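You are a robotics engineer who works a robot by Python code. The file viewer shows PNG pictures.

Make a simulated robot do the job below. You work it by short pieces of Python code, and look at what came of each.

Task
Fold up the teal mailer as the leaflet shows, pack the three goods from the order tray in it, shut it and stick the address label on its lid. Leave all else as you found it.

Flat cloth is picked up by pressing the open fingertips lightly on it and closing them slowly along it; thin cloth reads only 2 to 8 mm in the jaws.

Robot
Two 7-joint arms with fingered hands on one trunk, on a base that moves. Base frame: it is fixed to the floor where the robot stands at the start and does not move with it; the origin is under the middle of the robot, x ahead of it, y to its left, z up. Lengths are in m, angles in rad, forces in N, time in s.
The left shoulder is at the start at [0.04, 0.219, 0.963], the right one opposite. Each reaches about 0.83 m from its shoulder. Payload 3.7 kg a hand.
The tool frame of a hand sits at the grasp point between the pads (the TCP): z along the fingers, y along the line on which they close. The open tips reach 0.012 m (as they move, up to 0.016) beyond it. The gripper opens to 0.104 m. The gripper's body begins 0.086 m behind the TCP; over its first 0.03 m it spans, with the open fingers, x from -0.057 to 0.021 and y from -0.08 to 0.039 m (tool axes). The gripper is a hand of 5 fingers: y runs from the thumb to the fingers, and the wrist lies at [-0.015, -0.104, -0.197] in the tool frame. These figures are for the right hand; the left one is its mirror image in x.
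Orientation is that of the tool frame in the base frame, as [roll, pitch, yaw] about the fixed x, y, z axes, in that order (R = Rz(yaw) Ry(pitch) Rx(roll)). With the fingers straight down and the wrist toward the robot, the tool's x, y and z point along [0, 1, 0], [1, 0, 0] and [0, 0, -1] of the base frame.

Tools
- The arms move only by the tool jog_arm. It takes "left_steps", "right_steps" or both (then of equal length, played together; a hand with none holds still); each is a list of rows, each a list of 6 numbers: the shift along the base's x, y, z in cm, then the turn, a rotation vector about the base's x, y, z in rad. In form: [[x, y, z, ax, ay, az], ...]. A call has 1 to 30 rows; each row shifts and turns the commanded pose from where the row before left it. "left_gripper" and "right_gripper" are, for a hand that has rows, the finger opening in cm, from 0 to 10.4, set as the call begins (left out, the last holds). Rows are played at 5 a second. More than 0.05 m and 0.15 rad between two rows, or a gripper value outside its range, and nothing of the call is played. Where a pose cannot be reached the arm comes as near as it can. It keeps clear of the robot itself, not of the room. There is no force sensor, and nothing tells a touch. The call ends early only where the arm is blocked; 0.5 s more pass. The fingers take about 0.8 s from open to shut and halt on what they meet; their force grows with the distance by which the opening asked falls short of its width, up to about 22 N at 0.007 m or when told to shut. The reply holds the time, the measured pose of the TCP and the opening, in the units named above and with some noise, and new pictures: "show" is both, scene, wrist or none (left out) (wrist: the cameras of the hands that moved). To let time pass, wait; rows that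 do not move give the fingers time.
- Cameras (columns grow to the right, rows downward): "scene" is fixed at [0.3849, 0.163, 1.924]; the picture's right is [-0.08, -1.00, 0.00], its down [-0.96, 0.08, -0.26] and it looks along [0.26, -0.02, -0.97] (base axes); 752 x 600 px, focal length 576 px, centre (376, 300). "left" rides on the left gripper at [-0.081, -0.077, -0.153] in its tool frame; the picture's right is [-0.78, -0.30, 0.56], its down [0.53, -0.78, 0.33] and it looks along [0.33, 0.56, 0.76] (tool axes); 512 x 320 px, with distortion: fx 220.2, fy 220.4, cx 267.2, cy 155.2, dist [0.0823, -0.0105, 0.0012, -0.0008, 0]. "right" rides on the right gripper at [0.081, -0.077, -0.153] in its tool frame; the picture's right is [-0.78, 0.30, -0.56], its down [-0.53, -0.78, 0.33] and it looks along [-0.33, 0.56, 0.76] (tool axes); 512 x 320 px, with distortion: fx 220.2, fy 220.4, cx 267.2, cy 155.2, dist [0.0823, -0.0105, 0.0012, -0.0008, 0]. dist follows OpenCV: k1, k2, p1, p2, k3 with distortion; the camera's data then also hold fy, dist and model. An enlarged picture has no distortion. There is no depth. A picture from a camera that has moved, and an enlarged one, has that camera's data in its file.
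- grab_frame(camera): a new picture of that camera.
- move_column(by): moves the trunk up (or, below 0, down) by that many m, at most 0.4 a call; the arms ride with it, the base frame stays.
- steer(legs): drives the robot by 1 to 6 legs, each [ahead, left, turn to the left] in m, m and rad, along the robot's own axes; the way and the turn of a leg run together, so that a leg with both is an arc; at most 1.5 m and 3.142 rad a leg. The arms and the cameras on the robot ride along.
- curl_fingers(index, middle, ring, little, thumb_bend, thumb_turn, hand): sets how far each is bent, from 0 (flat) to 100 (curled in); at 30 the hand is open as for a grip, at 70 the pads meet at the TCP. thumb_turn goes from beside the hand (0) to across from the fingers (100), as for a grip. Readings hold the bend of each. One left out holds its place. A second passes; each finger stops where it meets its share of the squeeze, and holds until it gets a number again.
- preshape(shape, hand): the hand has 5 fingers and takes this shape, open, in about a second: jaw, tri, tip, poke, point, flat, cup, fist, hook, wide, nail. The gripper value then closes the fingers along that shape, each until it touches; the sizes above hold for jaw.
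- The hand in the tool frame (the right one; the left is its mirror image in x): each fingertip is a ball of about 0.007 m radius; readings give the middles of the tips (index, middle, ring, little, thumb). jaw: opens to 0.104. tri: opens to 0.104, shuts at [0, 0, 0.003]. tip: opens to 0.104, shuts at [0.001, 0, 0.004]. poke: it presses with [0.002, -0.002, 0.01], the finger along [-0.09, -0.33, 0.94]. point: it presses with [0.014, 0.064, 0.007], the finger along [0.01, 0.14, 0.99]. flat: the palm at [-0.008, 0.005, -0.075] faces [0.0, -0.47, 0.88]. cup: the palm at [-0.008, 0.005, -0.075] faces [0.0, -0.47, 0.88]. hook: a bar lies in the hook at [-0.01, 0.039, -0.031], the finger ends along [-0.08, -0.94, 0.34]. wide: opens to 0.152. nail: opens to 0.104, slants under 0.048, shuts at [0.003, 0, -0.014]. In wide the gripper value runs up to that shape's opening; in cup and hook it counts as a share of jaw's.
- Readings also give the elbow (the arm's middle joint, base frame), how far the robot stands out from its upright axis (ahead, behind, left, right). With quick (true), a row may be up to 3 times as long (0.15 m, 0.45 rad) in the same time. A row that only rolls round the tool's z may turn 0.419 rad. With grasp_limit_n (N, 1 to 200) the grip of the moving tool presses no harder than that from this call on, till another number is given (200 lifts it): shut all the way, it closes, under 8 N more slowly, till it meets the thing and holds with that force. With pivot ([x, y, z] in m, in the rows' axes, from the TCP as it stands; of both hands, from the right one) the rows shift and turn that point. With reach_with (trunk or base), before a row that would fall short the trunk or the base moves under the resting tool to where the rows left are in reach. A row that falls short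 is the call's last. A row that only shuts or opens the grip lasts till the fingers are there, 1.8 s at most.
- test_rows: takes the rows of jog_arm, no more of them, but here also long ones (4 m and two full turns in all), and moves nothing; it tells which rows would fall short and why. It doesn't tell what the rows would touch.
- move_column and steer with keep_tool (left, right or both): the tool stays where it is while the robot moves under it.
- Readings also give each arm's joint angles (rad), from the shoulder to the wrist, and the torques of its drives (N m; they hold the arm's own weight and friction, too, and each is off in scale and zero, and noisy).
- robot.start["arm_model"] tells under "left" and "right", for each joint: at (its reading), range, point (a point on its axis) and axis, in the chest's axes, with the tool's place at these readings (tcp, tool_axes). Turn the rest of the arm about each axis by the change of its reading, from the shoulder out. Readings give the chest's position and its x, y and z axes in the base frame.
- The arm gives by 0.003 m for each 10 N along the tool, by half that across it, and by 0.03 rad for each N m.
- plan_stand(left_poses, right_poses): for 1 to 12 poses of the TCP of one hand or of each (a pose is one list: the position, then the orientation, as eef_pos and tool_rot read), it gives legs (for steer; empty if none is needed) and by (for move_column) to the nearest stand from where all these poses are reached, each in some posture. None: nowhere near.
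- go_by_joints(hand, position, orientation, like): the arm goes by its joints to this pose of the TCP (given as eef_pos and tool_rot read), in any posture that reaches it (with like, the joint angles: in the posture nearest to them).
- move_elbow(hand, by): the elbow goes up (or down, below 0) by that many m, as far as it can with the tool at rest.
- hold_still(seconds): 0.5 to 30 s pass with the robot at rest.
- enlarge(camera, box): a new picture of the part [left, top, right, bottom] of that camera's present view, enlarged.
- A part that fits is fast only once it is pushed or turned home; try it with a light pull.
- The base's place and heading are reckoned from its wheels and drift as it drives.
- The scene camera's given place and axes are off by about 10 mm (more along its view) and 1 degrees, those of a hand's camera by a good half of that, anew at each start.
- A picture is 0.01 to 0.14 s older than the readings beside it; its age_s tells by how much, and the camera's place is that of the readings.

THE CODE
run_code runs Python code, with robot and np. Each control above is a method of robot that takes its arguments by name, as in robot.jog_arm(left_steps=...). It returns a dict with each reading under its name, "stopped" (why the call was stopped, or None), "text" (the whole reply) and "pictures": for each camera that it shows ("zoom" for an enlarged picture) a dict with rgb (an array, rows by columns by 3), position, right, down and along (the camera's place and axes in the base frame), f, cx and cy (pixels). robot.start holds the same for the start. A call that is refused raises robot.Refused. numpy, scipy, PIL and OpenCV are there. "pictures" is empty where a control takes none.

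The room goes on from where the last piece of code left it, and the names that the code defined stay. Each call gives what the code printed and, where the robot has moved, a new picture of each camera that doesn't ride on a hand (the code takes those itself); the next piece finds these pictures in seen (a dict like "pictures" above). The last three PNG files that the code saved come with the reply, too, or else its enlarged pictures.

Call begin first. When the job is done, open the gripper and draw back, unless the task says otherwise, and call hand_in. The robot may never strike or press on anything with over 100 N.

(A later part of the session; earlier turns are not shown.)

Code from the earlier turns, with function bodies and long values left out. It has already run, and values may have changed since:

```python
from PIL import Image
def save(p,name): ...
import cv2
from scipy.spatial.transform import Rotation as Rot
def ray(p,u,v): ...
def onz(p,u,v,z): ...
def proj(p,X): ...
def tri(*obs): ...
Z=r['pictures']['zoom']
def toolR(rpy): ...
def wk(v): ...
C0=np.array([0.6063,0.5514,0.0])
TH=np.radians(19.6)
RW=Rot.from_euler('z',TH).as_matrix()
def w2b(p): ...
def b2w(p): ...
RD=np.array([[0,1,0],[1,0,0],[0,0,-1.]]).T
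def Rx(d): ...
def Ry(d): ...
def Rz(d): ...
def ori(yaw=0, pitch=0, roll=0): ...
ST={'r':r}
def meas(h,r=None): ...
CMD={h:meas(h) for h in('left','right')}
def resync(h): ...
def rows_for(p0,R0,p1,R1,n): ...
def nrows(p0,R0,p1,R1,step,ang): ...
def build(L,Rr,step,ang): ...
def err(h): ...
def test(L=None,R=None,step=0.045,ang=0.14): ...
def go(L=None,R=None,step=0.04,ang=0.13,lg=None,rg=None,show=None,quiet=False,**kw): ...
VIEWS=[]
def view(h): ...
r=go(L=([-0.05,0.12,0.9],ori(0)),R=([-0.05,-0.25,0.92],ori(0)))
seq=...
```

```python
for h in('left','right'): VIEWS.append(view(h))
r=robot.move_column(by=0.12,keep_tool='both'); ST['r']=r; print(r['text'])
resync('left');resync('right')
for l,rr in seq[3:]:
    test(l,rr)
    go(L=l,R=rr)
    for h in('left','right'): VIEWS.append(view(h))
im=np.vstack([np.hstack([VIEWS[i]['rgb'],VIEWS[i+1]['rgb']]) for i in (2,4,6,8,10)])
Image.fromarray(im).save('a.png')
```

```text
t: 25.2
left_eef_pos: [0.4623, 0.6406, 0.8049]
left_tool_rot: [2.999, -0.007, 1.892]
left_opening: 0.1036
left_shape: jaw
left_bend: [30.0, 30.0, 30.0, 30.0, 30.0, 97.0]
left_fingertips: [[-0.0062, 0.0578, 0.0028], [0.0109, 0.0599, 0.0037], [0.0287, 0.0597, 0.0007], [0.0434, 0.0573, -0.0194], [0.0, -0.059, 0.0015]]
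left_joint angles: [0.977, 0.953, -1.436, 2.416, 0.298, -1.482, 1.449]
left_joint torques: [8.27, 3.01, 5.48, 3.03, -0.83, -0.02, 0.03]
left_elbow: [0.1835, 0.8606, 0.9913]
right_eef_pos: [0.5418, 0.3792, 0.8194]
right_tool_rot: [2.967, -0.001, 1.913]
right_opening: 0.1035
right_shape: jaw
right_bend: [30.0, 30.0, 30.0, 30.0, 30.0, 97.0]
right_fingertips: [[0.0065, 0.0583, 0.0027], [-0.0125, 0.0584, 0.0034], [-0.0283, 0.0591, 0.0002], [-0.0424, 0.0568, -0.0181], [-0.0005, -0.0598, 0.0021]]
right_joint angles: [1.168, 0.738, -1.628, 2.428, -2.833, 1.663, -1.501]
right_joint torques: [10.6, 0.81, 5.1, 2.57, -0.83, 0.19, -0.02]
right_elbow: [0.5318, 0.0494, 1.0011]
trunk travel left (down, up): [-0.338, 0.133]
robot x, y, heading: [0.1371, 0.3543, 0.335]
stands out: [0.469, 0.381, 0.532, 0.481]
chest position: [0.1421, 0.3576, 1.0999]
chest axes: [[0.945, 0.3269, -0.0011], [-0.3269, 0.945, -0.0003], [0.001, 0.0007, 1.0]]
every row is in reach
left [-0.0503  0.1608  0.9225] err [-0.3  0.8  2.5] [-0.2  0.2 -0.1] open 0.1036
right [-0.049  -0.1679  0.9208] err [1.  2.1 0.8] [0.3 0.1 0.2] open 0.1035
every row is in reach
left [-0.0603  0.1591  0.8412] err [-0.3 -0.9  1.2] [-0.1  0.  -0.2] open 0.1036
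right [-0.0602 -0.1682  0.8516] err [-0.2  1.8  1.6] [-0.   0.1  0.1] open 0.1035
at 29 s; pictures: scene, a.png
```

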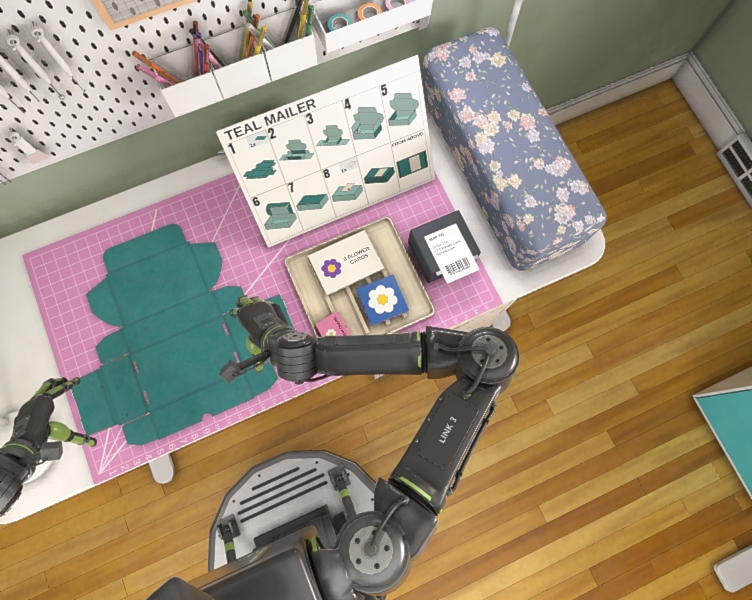

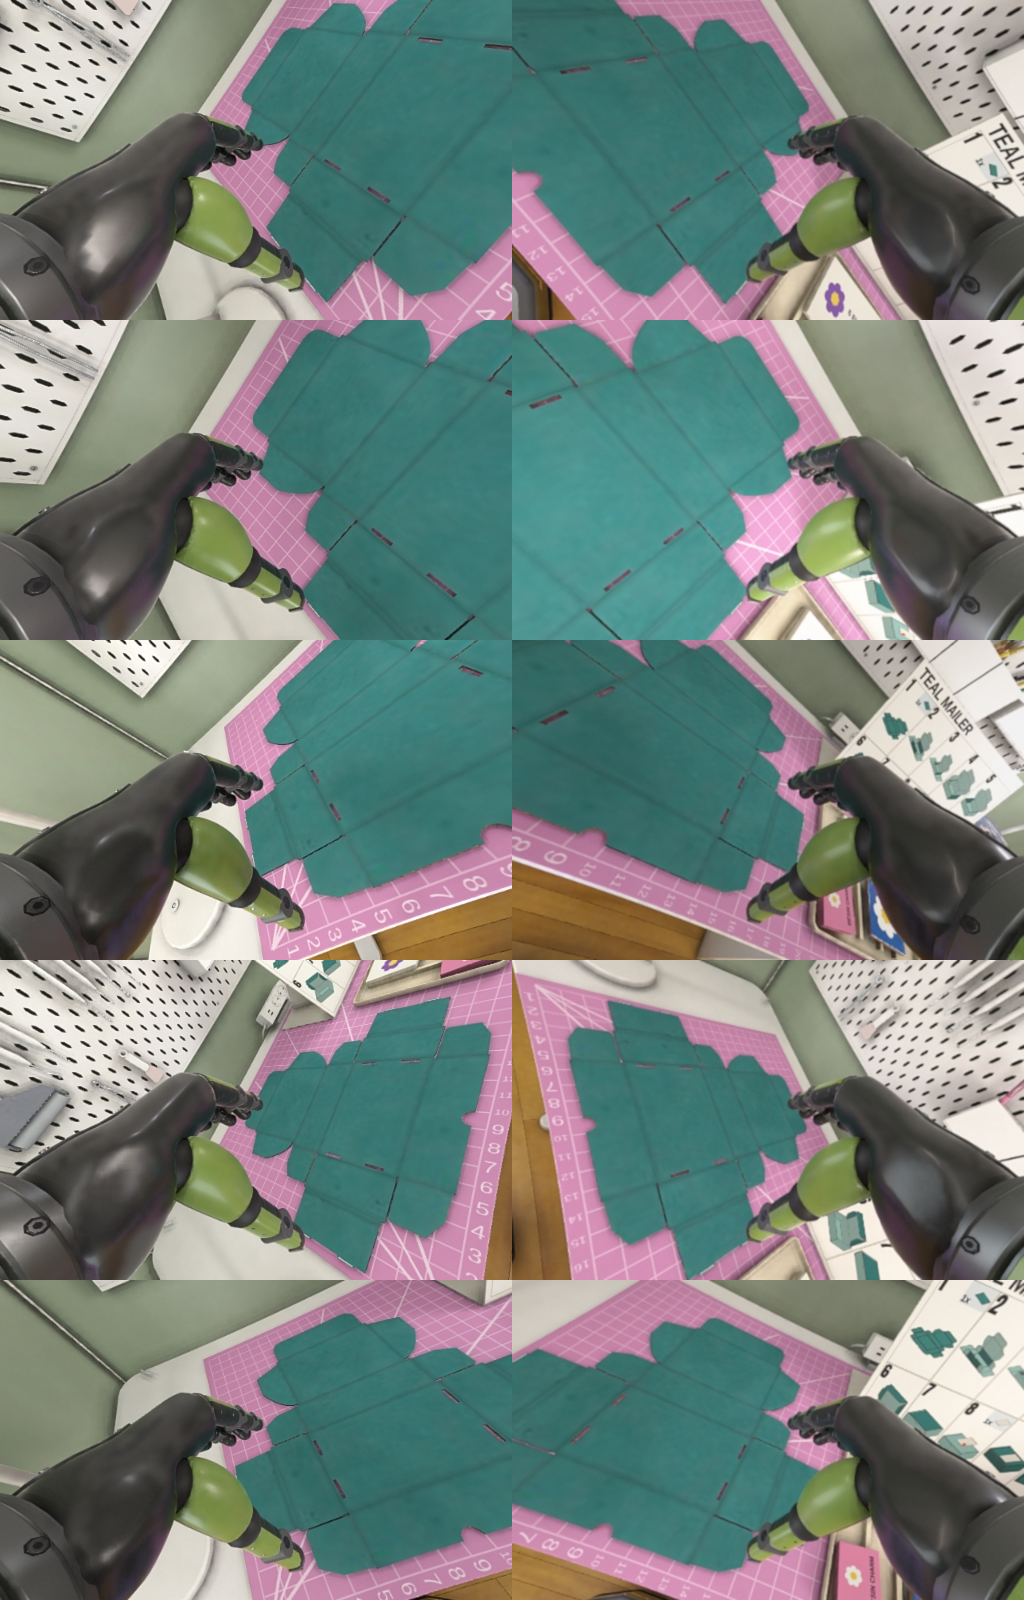

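```python
from scipy.optimize import least_squares
CAL={'scene':np.zeros(6),'left':np.zeros(6),'right':np.zeros(6)}
def fix(p,name=None,cal=None):
    """camera in the work frame with calibration applied"""
    name=name or p.get('hand','scene'); x=(cal or CAL)[name]
    Rm=np.stack([p['right'],p['down'],p['along']],1); u,_,vt=np.linalg.svd(Rm); Rm=u@vt
    pos=np.array(p['position'])+Rm@x[:3]; Rm=RW.T@Rm@Rot.from_rotvec(x[3:]).as_matrix()
    q=dict(p); q.update(position=b2w(pos),right=Rm[:,0],down=Rm[:,1],along=Rm[:,2]); return q
def ortho(q,z,x0=-0.2,x1=0.4,y0=-0.3,y1=0.3,res=0.001):
    xs=np.arange(x1,x0,-res); ys=np.arange(y1,y0,-res)
    X,Y=np.meshgrid(xs,ys,indexing='ij'); P=np.stack([X.ravel(),Y.ravel(),np.full(X.size,z)],1)
    uv=proj(q,P); dep=(P-q['position'])@q['along']; uv[dep<0.02]=-99
    return cv2.remap(np.asarray(q['rgb']),uv[:,0].reshape(X.shape).astype(np.float32),uv[:,1].reshape(X.shape).astype(np.float32),cv2.INTER_CUBIC)
def feat(im):
    f=im.astype(np.float32); return (f[...,0]-f[...,1])/(f.sum(2)+30)*3+0.3*(f.sum(2)/765)
ZT=0.70
pp=[(289,488),(519,387),(467,251),(223,281),(441,193),(242,345),(386,76),(188,153),(587,356),(538,224),(653,321),(607,204),(141,542),(100,413),(257,376),(283,449),(473,286),(501,356),(139,203),(450,78),(162,328),(512,184),(600,405),(238,562),(227,515),(175,373),(183,100),(358,35)]
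hm=np.ones((320,512),np.uint8)*255
cv2.fillPoly(hm,[np.array([(0,200),(170,105),(215,105),(270,135),(265,160),(225,175),(262,230),(312,270),(305,300),(170,250),(130,320),(0,320)])],0)
def match(rad):
    zq=fix(Z,'scene'); ref=feat(ortho(zq,ZT)); obs=[]
    for vi,v in enumerate(VIEWS):
        q=fix(v); o=feat(ortho(q,ZT)); m=dict(q); mm=hm if v['hand']=='left' else np.roll(hm[:,::-1],22,1); m['rgb']=np.ascontiguousarray(mm); mk=ortho(m,ZT)>250
        for k,uv in enumerate(pp):
            X=onz(zq,*uv,ZT); i,j=int(round((0.4-X[0])/0.001)),int(round((0.3-X[1])/0.001)); s=18
            if min(i,j)-s-rad<0 or max(i,j)+s+rad>=600: continue
            res=cv2.matchTemplate(o[i-s-rad:i+s+rad+1,j-s-rad:j+s+rad+1],ref[i-s:i+s+1,j-s:j+s+1],cv2.TM_CCOEFF_NORMED)
            _,sc,_,(b,a)=cv2.minMaxLoc(res)
            if sc<0.8 or a in(0,2*rad) or b in(0,2*rad): continue
            if not mk[i+a-rad-s:i+a-rad+s,j+b-rad-s:j+b-rad+s].all(): continue
            da=0.5*(res[a-1,b]-res[a+1,b])/(res[a-1,b]-2*res[a,b]+res[a+1,b]); db=0.5*(res[a,b-1]-res[a,b+1])/(res[a,b-1]-2*res[a,b]+res[a,b+1])
            Xr=np.array([0.4-i*0.001,0.3-j*0.001,ZT]); Xv=Xr-np.array([a-rad+da,b-rad+db,0])*0.001
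            obs.append((vi,proj(zq,Xr)[0],proj(q,Xv)[0]))
    return obs
def solve(obs):
    global ZT
    def f(x):
        cal={'scene':x[:6],'left':x[6:12],'right':x[12:18]}; zq=fix(Z,'scene',cal); qs=[fix(v,None,cal) for v in VIEWS]; out=[]
        for vi,a,b in obs: out+=list(proj(qs[vi],onz(zq,*a,x[18]))[0]-b)
        return np.r_[out,x[:3]/0.012,x[3:6]/0.017,x[6:9]/0.005,x[9:12]/0.01,x[12:15]/0.005,x[15:18]/0.01]
    s=least_squares(f,np.r_[CAL['scene'],CAL['left'],CAL['right'],ZT],loss='soft_l1',x_scale=0.01)
    x=s.x; CAL.update(scene=x[:6],left=x[6:12],right=x[12:18]); ZT=x[18]
    e=s.fun[:-18].reshape(-1,2); print(len(obs),'rms',np.sqrt((e**2).mean()),'med',np.median(np.abs(e)),'ZT',ZT,CAL)
    return e
for rad in (25,10,5):
    obs=match(rad); e=solve(obs)
vi=np.array([o[0] for o in obs]); print([(i,(vi==i).sum(),np.round(e[vi==i].mean(0),1)) for i in range(len(VIEWS))])
Image.fromarray(np.hstack([ortho(fix(Z,'scene'),ZT),ortho(fix(VIEWS[8]),ZT)])).save('a.png')
```

```text
153 rms 0.5338019848729125 med 0.3017012552572709 ZT 0.6949737805175276 {'scene': array([-0.0031,  0.0072, -0.0043, -0.0001,  0.0183, -0.0023]), 'left': array([ 0.0043, -0.0011, -0.0011,  0.0045, -0.0148, -0.0079]), 'right': array([-0.0045, -0.0015, -0.0074, -0.0061,  0.0062, -0.0176])}
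190 rms 0.515890159836339 med 0.29727066267086144 ZT 0.6942344167010868 {'scene': array([-0.0036,  0.0068, -0.0025, -0.001 ,  0.0185, -0.0018]), 'left': array([ 0.0036, -0.0011, -0.0002,  0.0032, -0.0114, -0.0085]), 'right': array([-0.0052, -0.001 , -0.0067, -0.0062,  0.0063, -0.0171])}
190 rms 0.5181142953397884 med 0.3053274566447186 ZT 0.6942404812662357 {'scene': array([-0.0033,  0.0076, -0.0026, -0.0004,  0.0183, -0.0016]), 'left': array([ 0.0036, -0.0011, -0.0003,  0.0032, -0.0114, -0.0086]), 'right': array([-0.0052, -0.001 , -0.0068, -0.0061,  0.0062, -0.017 ])}
[(0, np.int64(17), array([-0.1,  0.2])), (1, np.int64(14), array([-0.4,  0.2])), (2, np.int64(15), array([0.5, 0.3])), (3, np.int64(17), array([-1.5, -0.1])), (4, np.int64(9), array([-0.3, -0.1])), (5, np.int64(12), array([ 0.3, -0.6])), (6, np.int64(10), array([-0. , -0.2])), (7, np.int64(12), array([0.6, 0.2])), (8, np.int64(24), array([-0.4,  0.1])), (9, np.int64(24), array([ 0.3, -0. ])), (10, np.int64(16), array([ 0.5, -0.4])), (11, np.int64(20), array([0.2, 0.2]))]
at 29 s; pictures: a.png
```

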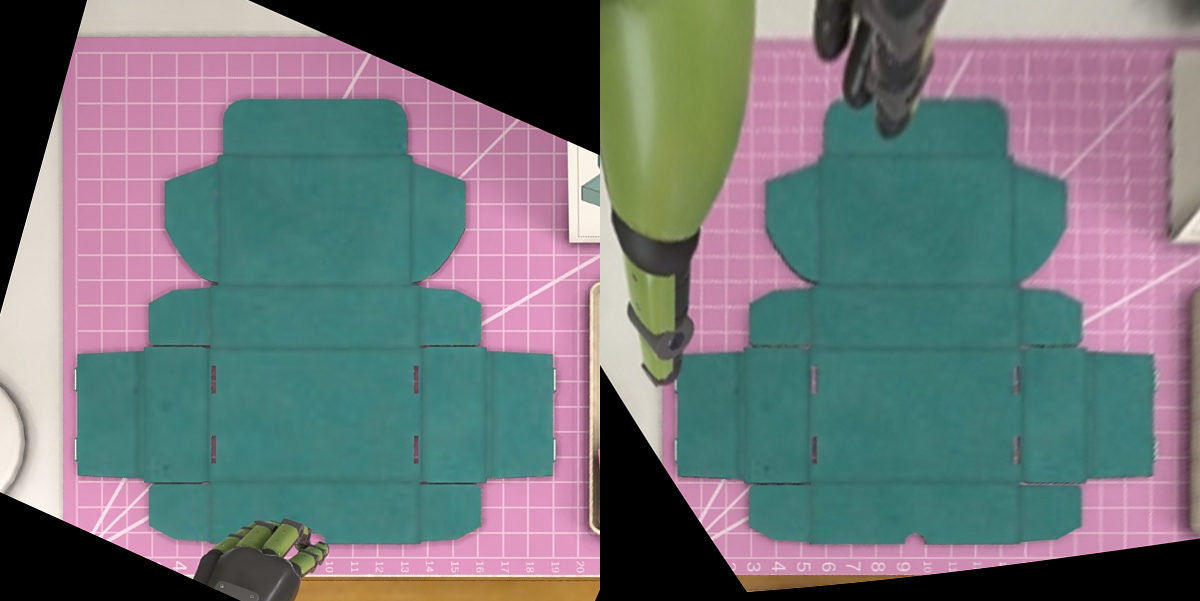

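```python
sh=np.array([-0.016,-0.015,0]); C0=C0+RW@sh
for h in CMD: CMD[h]=(CMD[h][0]-sh,CMD[h][1])
def zoom(cam,box):
    p=robot.enlarge(camera=cam,box=[float(b) for b in box])['pictures']['zoom']; p['hand']=cam; return p
def zoomat(cam,X,half=50):
    q=fix(view(cam)); u,v=proj(q,np.array(X,float))[0]; Hh,Ww=q['rgb'].shape[:2]; hv=half*Hh/Ww
    u=np.clip(u,half,Ww-half); v=np.clip(v,hv,Hh-hv)
    return zoom(cam,[u-half,v-hv,u+half,v+hv])
def stack(ps,name,cols=2):
    ims=[np.asarray(p['rgb'] if isinstance(p,dict) else p) for p in ps]
    Hh=max(i.shape[0] for i in ims); Ww=max(i.shape[1] for i in ims); rows=-(-len(ims)//cols)
    o=np.zeros((Hh*rows,Ww*cols,3),np.uint8)
    for k,i in enumerate(ims): o[k//cols*Hh:k//cols*Hh+i.shape[0],k%cols*Ww:k%cols*Ww+i.shape[1]]=i
    Image.fromarray(o).save(name)
l=([-0.05,0.16,0.80],ori(-20,35,0))
test(l); go(L=l,R=([-0.03,-0.3,0.88],ori(0)))
ps=[view('left')]+[zoomat('left',X,45) for X in ([-0.13,0.1,ZT],[-0.13,0.0,ZT],[-0.07,0.17,ZT],[0.0,0.1,ZT],[0.13,0.13,ZT])]
stack(ps,'a.png')
FT={}
for b in (0,15,30,45,60,70,85,100):
    r=robot.curl_fingers(index=b,middle=b,ring=b,little=b,thumb_bend=0,thumb_turn=0,hand='right'); FT[b]=np.array(r['right_fingertips']); print(b,r['right_bend'],r['right_fingertips'])
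```

```text
every row is in reach
left [-0.0514  0.1597  0.8004] err [-1.4 -0.3  0.4] [ 0.   0.1 -0.3] open 0.1036
right [-0.0314 -0.2991  0.8822] err [-1.4  0.9  2.2] [ 0.2 -0.   0. ] open 0.1035
0 [25.0, 9.0, 0.0, 17.0, 1.0, 78.0] [[0.0084, 0.0649, 0.0003], [-0.0099, 0.0945, -0.0107], [-0.0326, 0.0973, -0.023], [-0.0495, 0.067, -0.0262], [0.0318, -0.0787, -0.011]]
15 [16.0, 15.0, 15.0, 17.0, 5.0, 48.0] [[0.0089, 0.0783, -0.007], [-0.0103, 0.085, -0.0042], [-0.0301, 0.0807, -0.0091], [-0.0487, 0.0675, -0.0271], [0.0697, -0.0714, -0.0291]]
30 [30.0, 30.0, 30.0, 30.0, 16.0, 22.0] [[0.0058, 0.0593, 0.0036], [-0.0118, 0.0584, 0.0044], [-0.0271, 0.0599, 0.0006], [-0.0435, 0.0574, -0.0186], [0.0968, -0.0553, -0.0567]]
45 [39.0, 45.0, 45.0, 45.0, 17.0, 2.0] [[0.0067, 0.0476, 0.0053], [-0.0116, 0.0388, 0.0045], [-0.0265, 0.0395, 0.0], [-0.0427, 0.041, -0.0116], [0.1083, -0.0413, -0.0864]]
60 [60.0, 59.0, 60.0, 45.0, 7.0, 0.0] [[0.0066, 0.0209, 0.0044], [-0.011, 0.0212, 0.0038], [-0.0271, 0.0208, 0.0002], [-0.0427, 0.041, -0.0116], [0.1081, -0.0434, -0.0886]]
70 [70.0, 70.0, 70.0, 54.0, 7.0, 0.0] [[0.0056, 0.0073, 0.0045], [-0.0112, 0.0069, 0.0043], [-0.0272, 0.0063, -0.0001], [-0.0421, 0.0258, -0.0092], [0.1081, -0.0434, -0.0886]]
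85 [77.0, 79.0, 80.0, 63.0, 6.0, 0.0] [[0.0053, -0.0093, -0.0084], [-0.0097, -0.0116, -0.0139], [-0.0251, -0.0138, -0.0177], [-0.0412, 0.0134, -0.0095], [0.1088, -0.0444, -0.0889]]
100 [84.0, 90.0, 91.0, 72.0, 6.0, 0.0] [[0.0043, -0.0166, -0.0229], [-0.0089, -0.0204, -0.0383], [-0.0236, -0.0228, -0.0429], [-0.0404, 0.0011, -0.0124], [0.1088, -0.0444, -0.0889]]
at 41 s; pictures: scene, a.png
```

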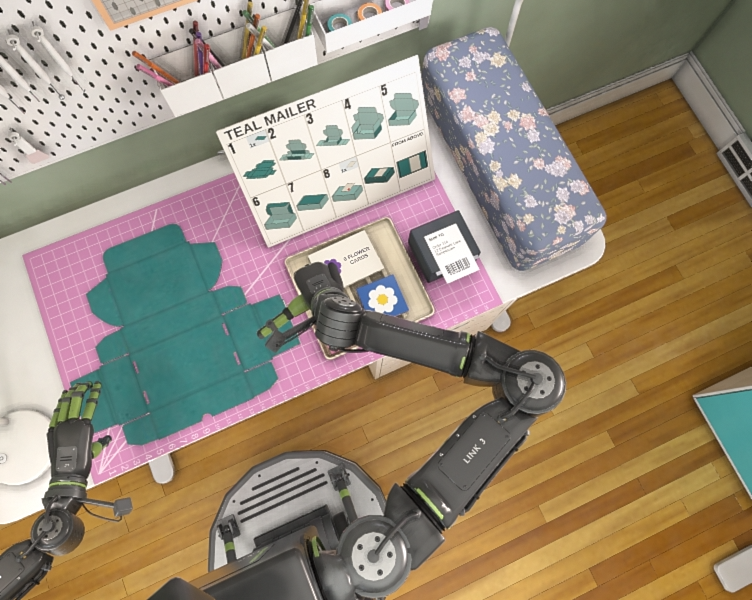

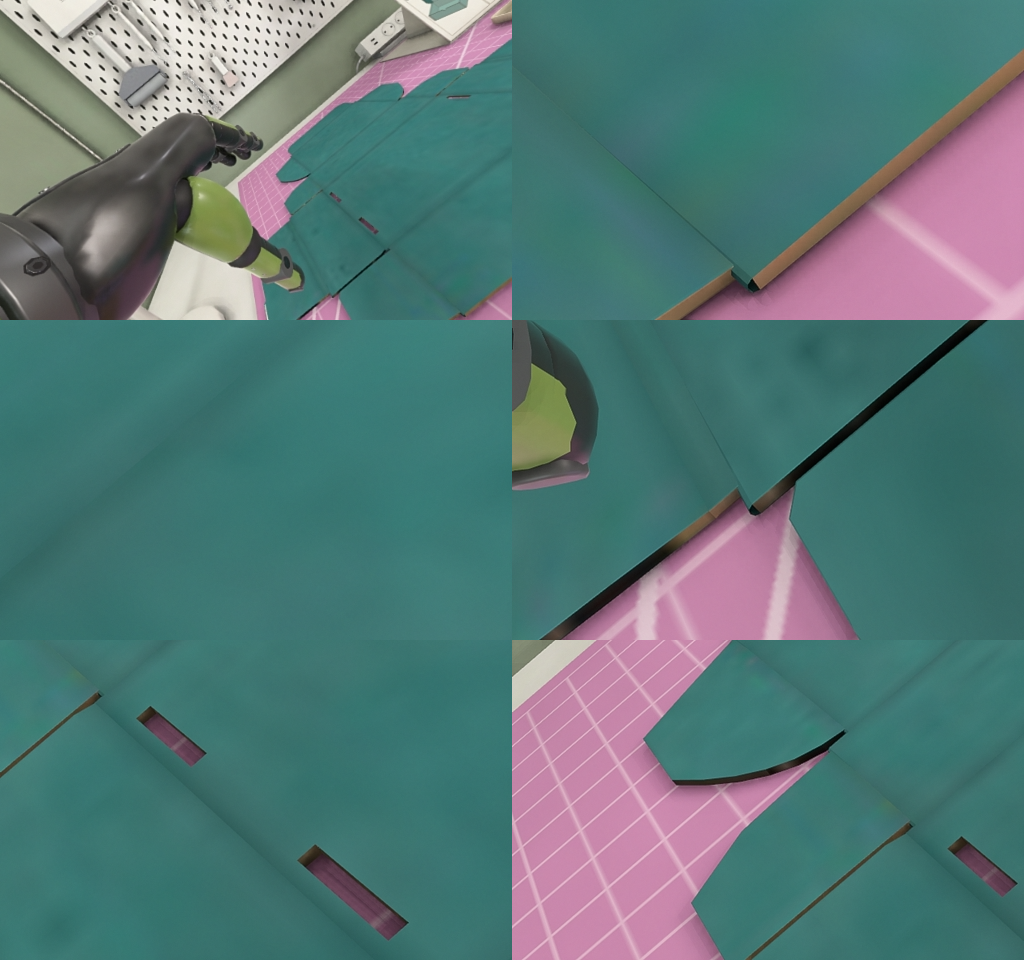

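```python
r=robot.preshape(shape='nail',hand='right'); print(r['right_bend'],r['right_fingertips'],r['right_opening'])
r=robot.hold_still(seconds=2); print(r['right_bend'],r['right_fingertips'],r['right_opening'])
l=([-0.03,0.17,0.80],ori(-45,35,0)); rr=([-0.02,-0.08,0.82],ori(0))
test(l,rr); go(L=l,R=rr)
NT={}
for g in (10.4,7,4.8,3.5,2,1,0):
    r=go(R=(None,None),rg=g,quiet=True); r=robot.hold_still(seconds=0.5); NT[g]=np.array(r['right_fingertips']); print(g,r['right_opening'],r['right_bend'],r['right_fingertips'])
    if g==3.5: ps=[view('left'),zoomat('left',[-0.02,-0.08,0.83],60),view('right'),zoomat('right',[-0.02,-0.08,0.83],60)]
stack(ps,'a.png')
```

```text
[32.0, 93.0, 95.0, 95.0, 30.0, 93.0] [[0.001, 0.0569, 0.0035], [-0.0086, -0.0051, -0.0474], [-0.0243, -0.0096, -0.0547], [-0.0354, -0.0112, -0.0594], [0.0062, -0.0612, 0.0007]] 0.0991
[31.0, 93.0, 95.0, 96.0, 30.0, 97.0] [[0.001, 0.0569, 0.0035], [-0.0092, -0.0043, -0.047], [-0.0246, -0.0066, -0.0556], [-0.0359, -0.0082, -0.0618], [-0.0002, -0.0598, 0.002]] 0.1021
every row is in reach
left [-0.0303  0.1695  0.7997] err [-0.3 -0.5 -0.3] [-0.2  0.1  0.1] open 0.1036
right [-0.0187 -0.082   0.8196] err [ 1.3 -2.  -0.4] [0.1 0.1 0.1] open 0.1021
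10.4 0.1021 [31.0, 93.0, 95.0, 96.0, 30.0, 97.0] [[0.001, 0.0569, 0.0035], [-0.0092, -0.0043, -0.047], [-0.0246, -0.0066, -0.0556], [-0.0359, -0.0082, -0.0618], [-0.0002, -0.0598, 0.002]]
7 0.0707 [43.0, 93.0, 95.0, 96.0, 44.0, 100.0] [[0.0001, 0.0418, 0.0024], [-0.0092, -0.0043, -0.047], [-0.0244, -0.0065, -0.0565], [-0.0359, -0.0082, -0.0618], [-0.0001, -0.0432, 0.0018]]
4.8 0.0488 [60.0, 93.0, 95.0, 96.0, 39.0, 100.0] [[0.001, 0.0307, -0.0145], [-0.0092, -0.0043, -0.047], [-0.0244, -0.0065, -0.0565], [-0.0359, -0.0082, -0.0618], [0.0008, -0.0318, -0.0133]]
3.5 0.0351 [68.0, 93.0, 95.0, 96.0, 47.0, 100.0] [[0.0019, 0.0253, -0.0143], [-0.0092, -0.0043, -0.047], [-0.0247, -0.0069, -0.0547], [-0.0359, -0.0082, -0.0618], [0.0017, -0.026, -0.0144]]
2 0.0197 [72.0, 93.0, 95.0, 96.0, 50.0, 100.0] [[0.003, 0.0167, -0.0128], [-0.0093, -0.0042, -0.0483], [-0.0249, -0.0073, -0.0548], [-0.0371, -0.0078, -0.0614], [0.0017, -0.0181, -0.015]]
1 0.0095 [74.0, 93.0, 95.0, 96.0, 50.0, 100.0] [[0.0034, 0.0114, -0.014], [-0.0088, -0.0041, -0.047], [-0.0254, -0.0072, -0.0542], [-0.0357, -0.0084, -0.062], [0.0022, -0.0127, -0.0148]]
0 0.0 [77.0, 98.0, 99.0, 100.0, 51.0, 100.0] [[0.0048, 0.0023, -0.015], [-0.009, -0.004, -0.0542], [-0.025, -0.007, -0.0622], [-0.0358, -0.0086, -0.0674], [0.0016, -0.0055, -0.0149]]
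at 57 s; pictures: scene, a.png
```

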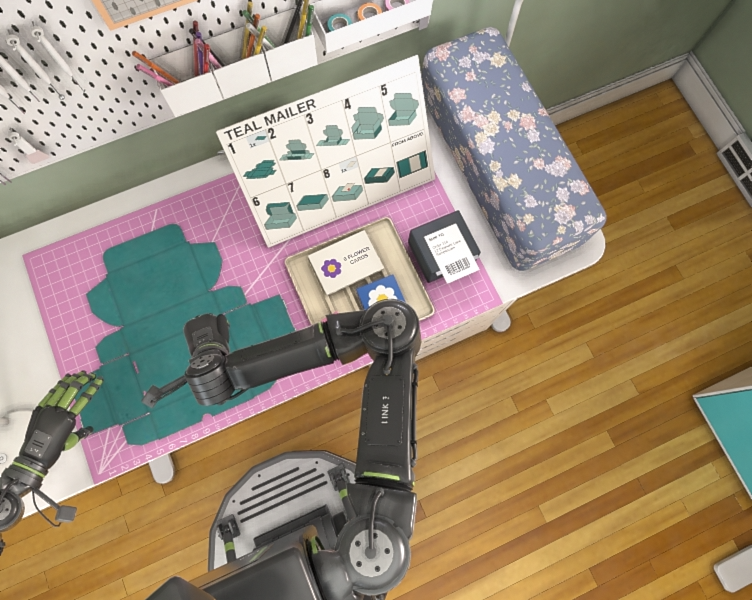

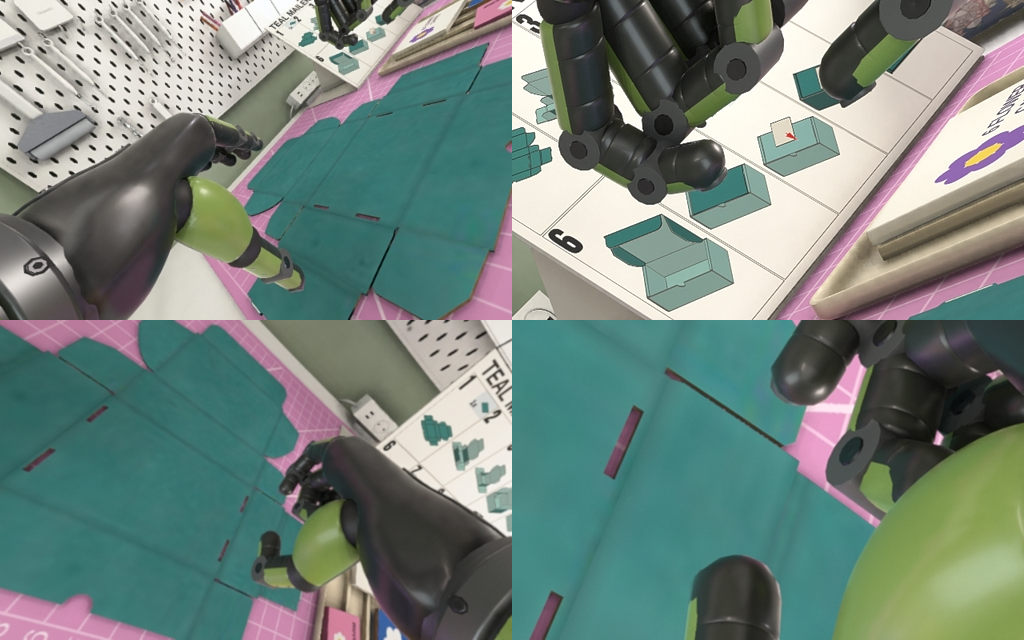

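```python
l=([0.02,0.13,0.85],ori(-65,30,0)); rr=([-0.02,-0.06,0.82],ori(30))
test(l,rr); go(L=l,R=rr,rg=4.5)
q=fix(view('left')); pr,Rr=meas('right'); print(q['position'],(q['position']-pr)@Rr)
r=robot.hold_still(seconds=0.5); print(r['right_fingertips'])
ps=[view('left'),zoomat('left',pr+[0,0,0.03],70),zoomat('left',pr+Rr@[0,0.03,-0.015],42),zoomat('left',pr+Rr@[0,-0.03,-0.015],42)]
stack(ps,'a.png')
```

```text
every row is in reach
left [0.0204 0.1282 0.8498] err [ 0.4 -1.8 -0.2] [-0.3  0.1 -0.1] open 0.1036
right [-0.018  -0.0591  0.8227] err [2.  0.9 2.7] [ 0.1 -0.   0.1] open 0.0439
[-0.1158  0.22    0.9417] [ 0.2906  0.0554 -0.1186]
[[0.0012, 0.0302, -0.0135], [-0.0084, -0.0036, -0.0472], [-0.025, -0.0066, -0.0561], [-0.036, -0.0092, -0.0623], [0.0012, -0.0302, -0.0136]]
at 60 s; pictures: scene, a.png
```

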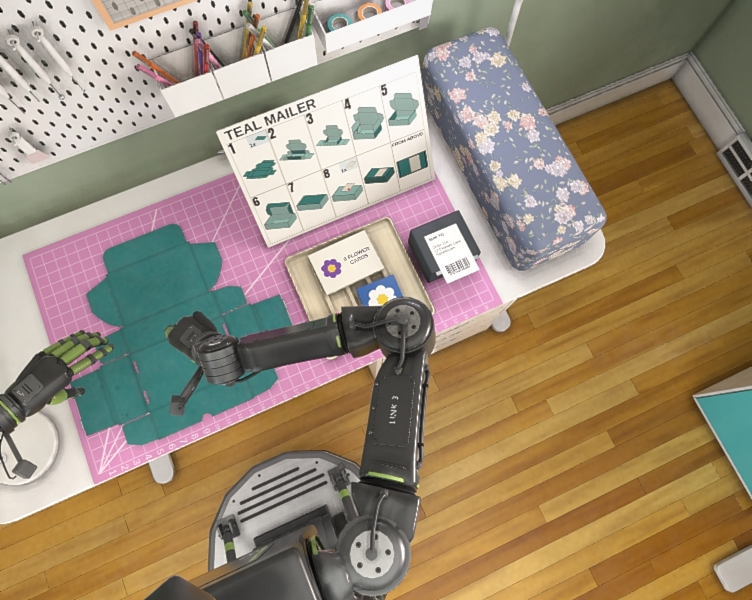

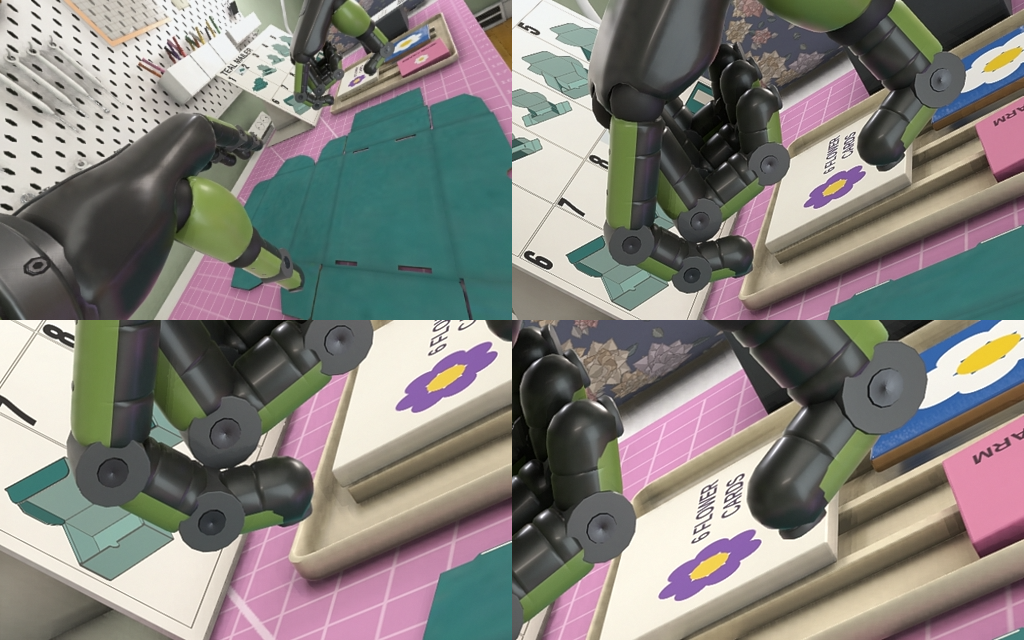

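```python
def planeview(q,O,ax_r,ax_d,w,h,res):
    us=np.arange(-w/2,w/2,res); vs=np.arange(-h/2,h/2,res); U,V=np.meshgrid(us,vs)
    P=np.array(O)+U.ravel()[:,None]*np.array(ax_r)+V.ravel()[:,None]*np.array(ax_d)
    uv=proj(q,P); dep=(P-q['position'])@q['along']; uv[dep<0.02]=-99
    return cv2.remap(np.asarray(q['rgb']),uv[:,0].reshape(U.shape).astype(np.float32),uv[:,1].reshape(U.shape).astype(np.float32),cv2.INTER_CUBIC)
def grid(im,res,sp=0.01,col=(255,255,0)):
    im=im.copy(); Hh,Ww=im.shape[:2]; o=im.copy()
    for k in range(-60,61):
        u=int(round(Ww/2+k*sp/res)); v=int(round(Hh/2+k*sp/res))
        cv2.line(o,(u,0),(u,Hh),(255,0,0) if k==0 else col,1); cv2.line(o,(0,v),(Ww,v),(255,0,0) if k==0 else col,1)
    return cv2.addWeighted(im,0.65,o,0.35,0)
go(L=([0.02,0.13,0.785],ori(-65,45,0)),R=([-0.02,-0.06,0.84],ori(20)))
pr,Rr=meas('right'); z1=zoomat('left',pr+[0,0,0.035],75); q=fix(z1); print((q['position']-pr)@Rr)
im=planeview(q,pr+Rr@[0,0,-0.04],-Rr[:,1],Rr[:,2],0.18,0.12,0.0002)
Image.fromarray(grid((255*(im/255.)**0.6).astype(np.uint8),0.0002)).save('a.png')
z2=zoomat('left',pr+Rr@[0,0.03,-0.015],30);z3=zoomat('left',pr+Rr@[0,-0.03,-0.015],30)
stack([(255*(planeview(fix(z),pr+Rr@[0,s*0.03,-0.015],-Rr[:,1],Rr[:,2],0.05,0.05,0.0001)/255.)**0.6).astype(np.uint8) for z,s in((z2,1),(z3,-1))],'b.png')
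```

```text
left [0.0204 0.1283 0.7856] err [ 0.4 -1.7  0.6] [ 0.2  0.1 -0.3] open 0.1036
right [-0.0183 -0.058   0.8409] err [1.7 2.  0.9] [-0.1 -0.3  0.1] open 0.0439
[0.3158 0.0028 0.0008]
at 62 s; pictures: scene, a.png, b.png
```

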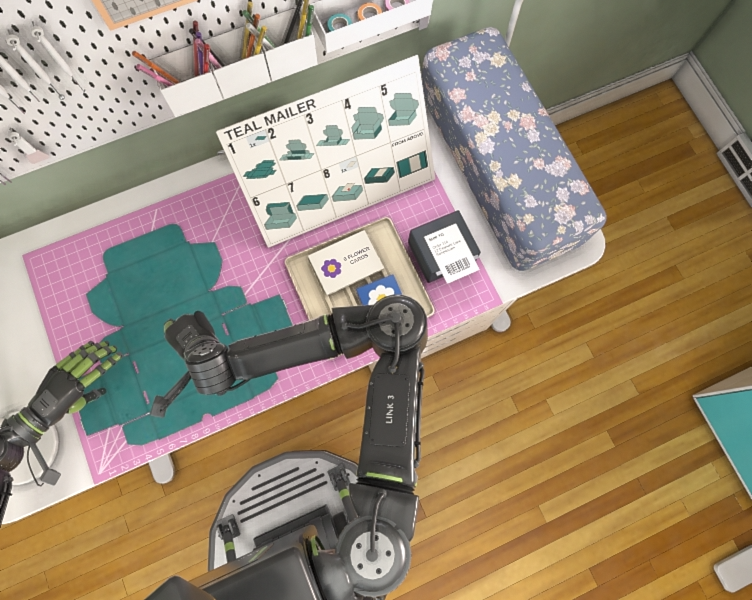

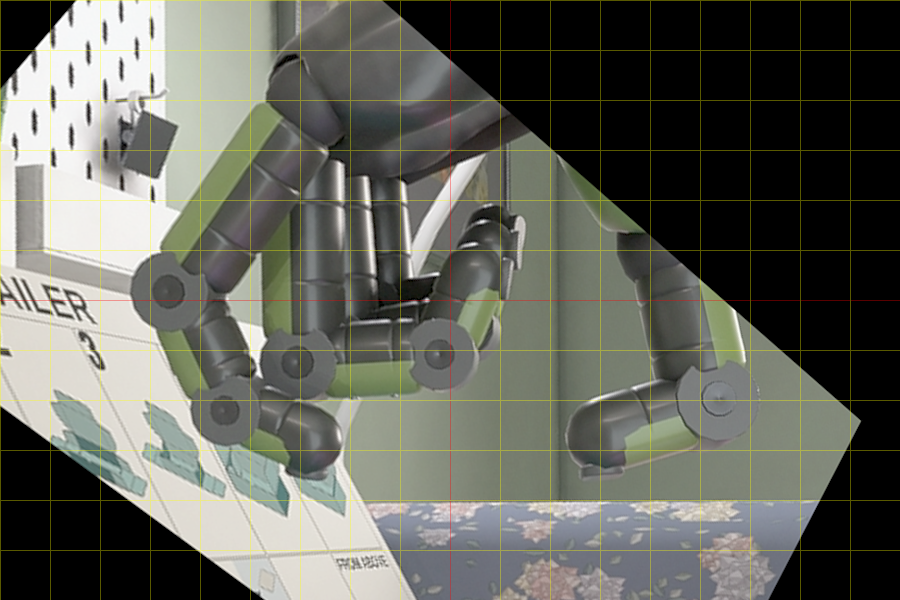

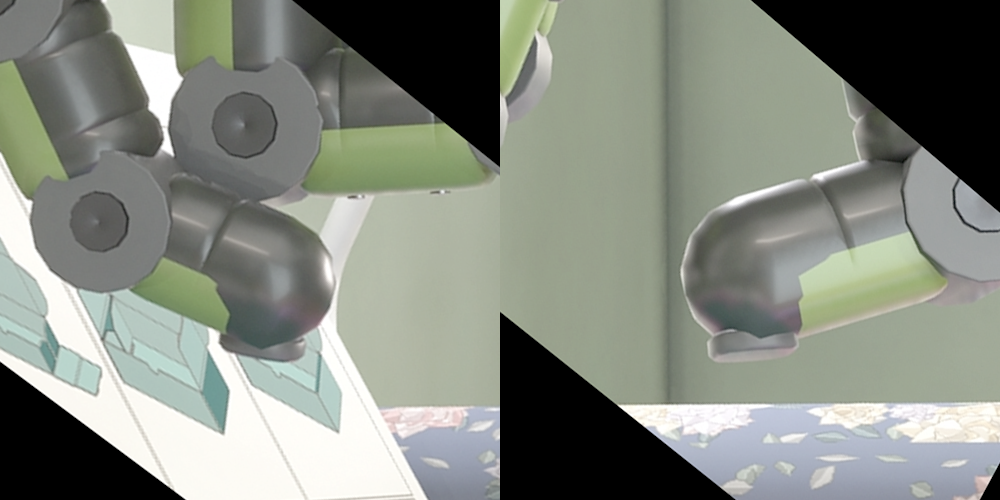

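```python
import time
t0=time.time()
def avg(n=6):
    rs=[robot.hold_still(seconds=0.5) for _ in range(n)]; ST['r']=rs[-1]; return rs
rs=avg(8); print(time.time()-t0)
for h in('left','right'):
    P=np.array([meas(h,r)[0] for r in rs]); print(h,(P.mean(0)-CMD[h][0])*1000,P.std(0)*1000); print(np.array([r[h+'_joint torques'] for r in rs]).std(0))
im=ortho(fix(Z,'scene'),ZT,-0.18,0.36,-0.27,0.27,0.0005)
f=im.astype(np.float32); 
o=im.copy()
for k in range(-5,8):
    cv2.line(o,(0,int((0.36-k*0.05)/0.0005)),(12,int((0.36-k*0.05)/0.0005)),(0,0,0),1); cv2.line(o,(int((0.27-k*0.05)/0.0005),0),(int((0.27-k*0.05)/0.0005),12),(0,0,0),1)
g=cv2.GaussianBlur(f[...,1],(0,0),1)-cv2.GaussianBlur(f[...,1],(0,0),10)
o=np.clip(o+g[...,None]*5,0,255).astype(np.uint8)
Image.fromarray(o).save('a.png')
```

```text
7.4509055614471436
left [ 0.3308 -1.78    0.5   ] [0.0111 0.0312 0.    ]
[0.1103 0.213  0.0455 0.0509 0.0099 0.0132 0.0165]
right [1.7387 1.9609 0.8125] [0.0408 0.0145 0.0331]
[0.0912 0.1833 0.1036 0.0934 0.0071 0.0154 0.0132]
at 66 s; pictures: scene, a.png
```

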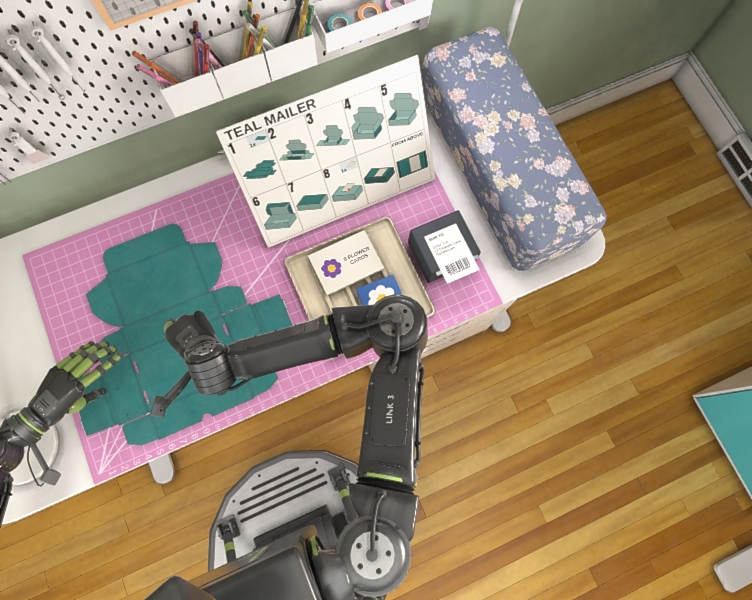

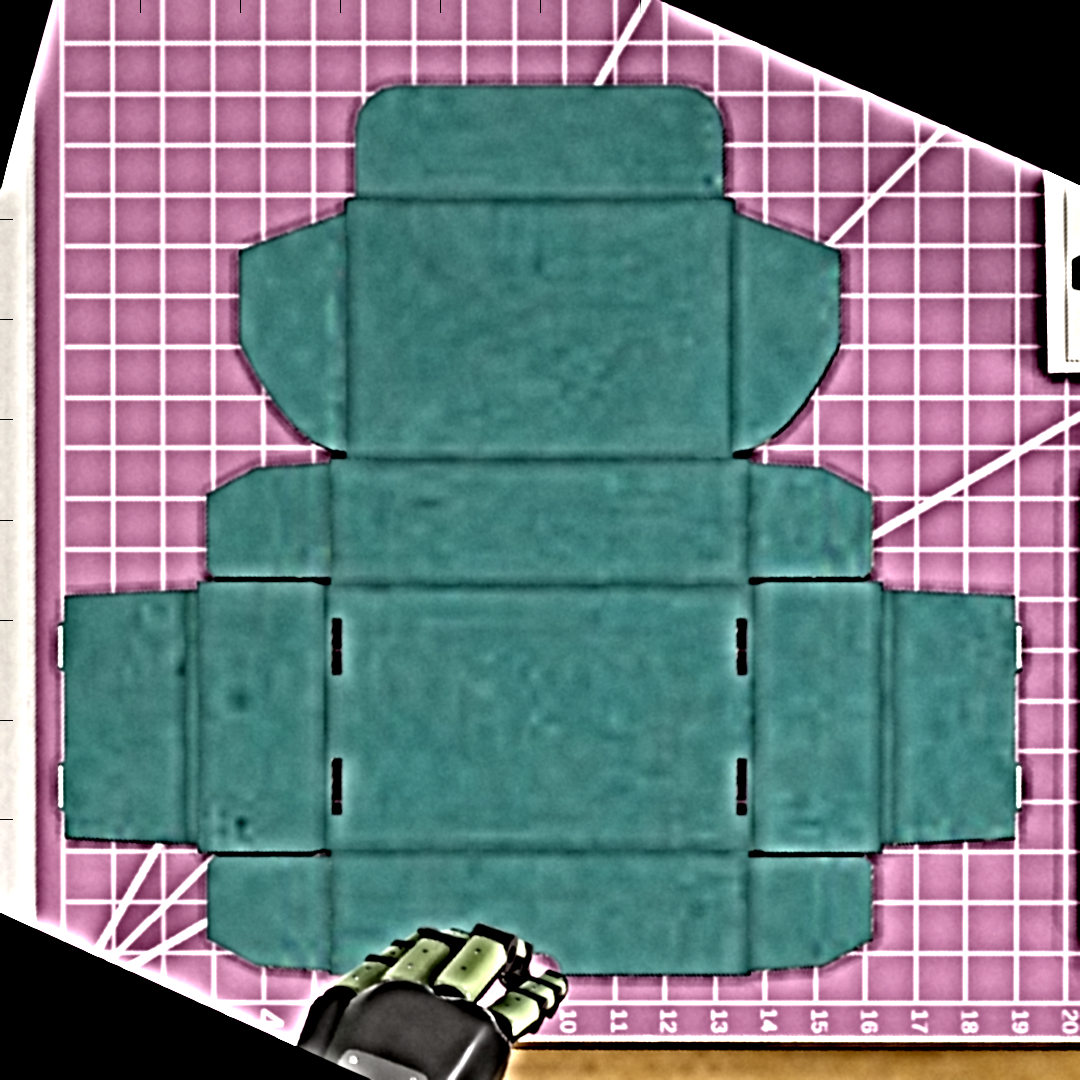

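```python
def tips(h,r=None):
    r=r or ST['r']; p,R=meas(h,r); return p+np.array(r[h+'_fingertips'])@R.T
def curl(h,n=1,**k):
    for _ in range(n): r=robot.curl_fingers(hand=h,**k)
    ST['r']=r; print(h,r[h+'_bend'],r[h+'_fingertips']); return r
def shape(h,s,wait=1):
    r=robot.preshape(shape=s,hand=h)
    if wait: r=robot.hold_still(seconds=wait)
    ST['r']=r; print(h,s,r[h+'_bend'],r[h+'_fingertips']); return r
def hold(t=0.5):
    ST['r']=robot.hold_still(seconds=t); return ST['r']
curl('right',index=93); hold(1.5); print(ST['r']['right_bend'],ST['r']['right_fingertips'])
pr,Rr=meas('right'); z1=zoomat('left',pr+[0,0,0.035],75); q=fix(z1)
im=planeview(q,pr+Rr@[0,0,-0.04],-Rr[:,1],Rr[:,2],0.18,0.12,0.0002)
Image.fromarray(grid((255*(im/255.)**0.6).astype(np.uint8),0.0002)).save('a.png')
l=([0.03,0.10,0.74],ori(-80,0,0)); rr=([-0.112,-0.055,0.74],ori(0))
test(l,rr)
```

```text
right [80.0, 93.0, 95.0, 96.0, 40.0, 100.0] [[0.0066, 0.003, -0.0247], [-0.0084, -0.0036, -0.0472], [-0.025, -0.0066, -0.0561], [-0.036, -0.0092, -0.0623], [0.0012, -0.0302, -0.0136]]
[93.0, 93.0, 95.0, 96.0, 40.0, 100.0] [[0.0048, -0.0141, -0.0452], [-0.0084, -0.0036, -0.0472], [-0.025, -0.0066, -0.0561], [-0.036, -0.0092, -0.0623], [0.0012, -0.0302, -0.0136]]
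every row is in reach
at 69 s; pictures: scene, a.png
```

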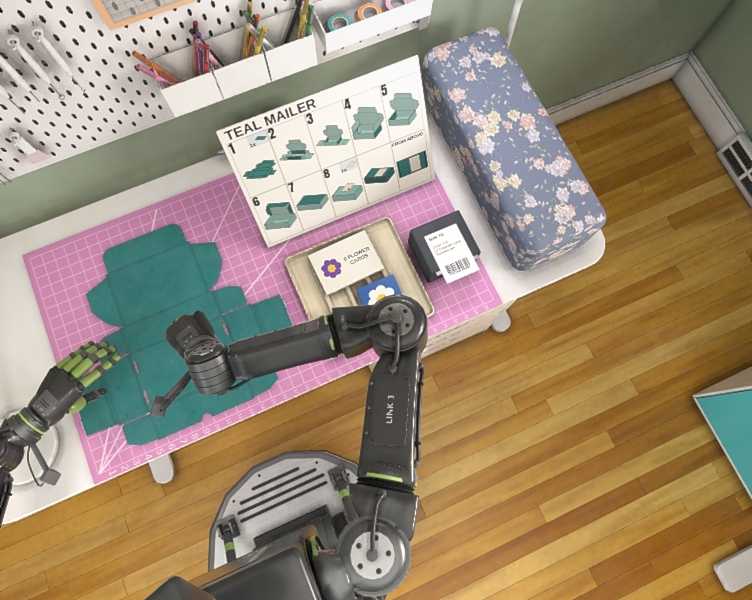

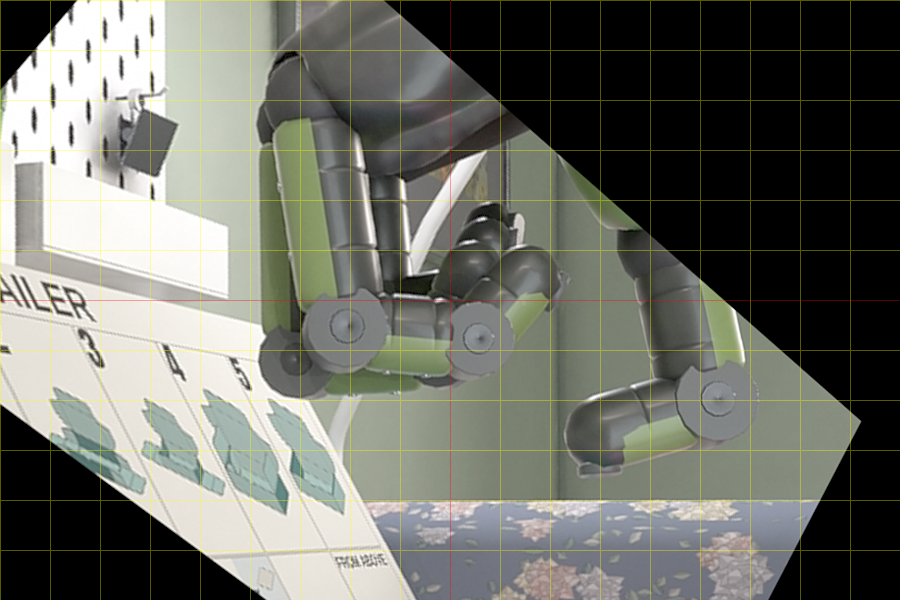

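```python
go(L=[([0.02,0.15,0.79],ori(-80,10,0)),([0.03,0.11,0.735],ori(-80,0,0))],R=([-0.112,-0.055,0.76],ori(0)))
def st(h):
    r=ST['r']; e=err(h); print(h,'cmd',np.round(CMD[h][0],4),'err',np.round(e[0],1),np.round(e[1],1),'tq',r[h+'_joint torques'],'tips',np.round(np.array(r[h+'_fingertips'])[[0,1,4]]*1000,1).tolist())
for z in (0.715,0.709,0.707,0.705,0.703,0.701):
    go(L=([0.03,0.11,z],None),quiet=True); st('left')
stack([view('left'),view('right')],'a.png')
```

```text
left [0.0313 0.1104 0.735 ] err [1.3 0.4 0. ] [0.  0.1 0.1] open 0.1036
right [-0.1089 -0.055   0.7612] err [3.1 0.  1.2] [ 0.  -0.1  0.1] open 0.0197
left cmd [0.03  0.11  0.715] err [ 1.2 -0.6 -0.7] [-0.1  0.   0.1] tq [12.76, 1.09, 6.35, 1.63, 0.36, -0.56, 0.1] tips [[-6.2, 57.8, 2.8], [10.9, 59.9, 3.7], [0.0, -59.0, 1.5]]
left cmd [0.03  0.11  0.709] err [ 0.  -1.1  0.1] [-0.1  0.   0.1] tq [13.53, 1.52, 6.45, 1.84, 0.44, -0.57, 0.06] tips [[-6.2, 57.8, 2.8], [10.9, 59.9, 3.7], [0.0, -59.0, 1.5]]
left cmd [0.03  0.11  0.707] err [0.7 0.3 0.4] [-0.1  0.   0.1] tq [12.91, 1.99, 6.23, 1.9, 0.35, -0.51, 0.12] tips [[-6.2, 57.8, 2.8], [10.9, 59.9, 3.7], [0.0, -59.0, 1.5]]
left cmd [0.03  0.11  0.705] err [0.5 0.  2. ] [-0.3 -0.1  0.1] tq [11.39, 1.74, 5.3, 1.47, 0.29, -0.3, 0.03] tips [[-6.2, 57.8, 2.8], [10.9, 59.9, 3.7], [0.0, -59.0, 1.5]]
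left cmd [0.03  0.11  0.703] err [ 0.1 -1.3  3.8] [-0.6 -0.3  0.2] tq [10.65, 0.99, 4.89, 0.91, 0.1, -0.24, 0.01] tips [[-6.2, 57.8, 2.8], [10.9, 59.9, 3.7], [0.0, -59.0, 1.5]]
left cmd [0.03  0.11  0.701] err [ 0.7 -1.9  4.4] [-0.8 -0.3  0.1] tq [9.57, 0.98, 4.03, 1.04, -0.1, -0.21, -0.03] tips [[-6.2, 57.8, 2.8], [10.9, 59.9, 3.7], [0.0, -59.0, 1.5]]
at 74 s; pictures: scene, a.png
```

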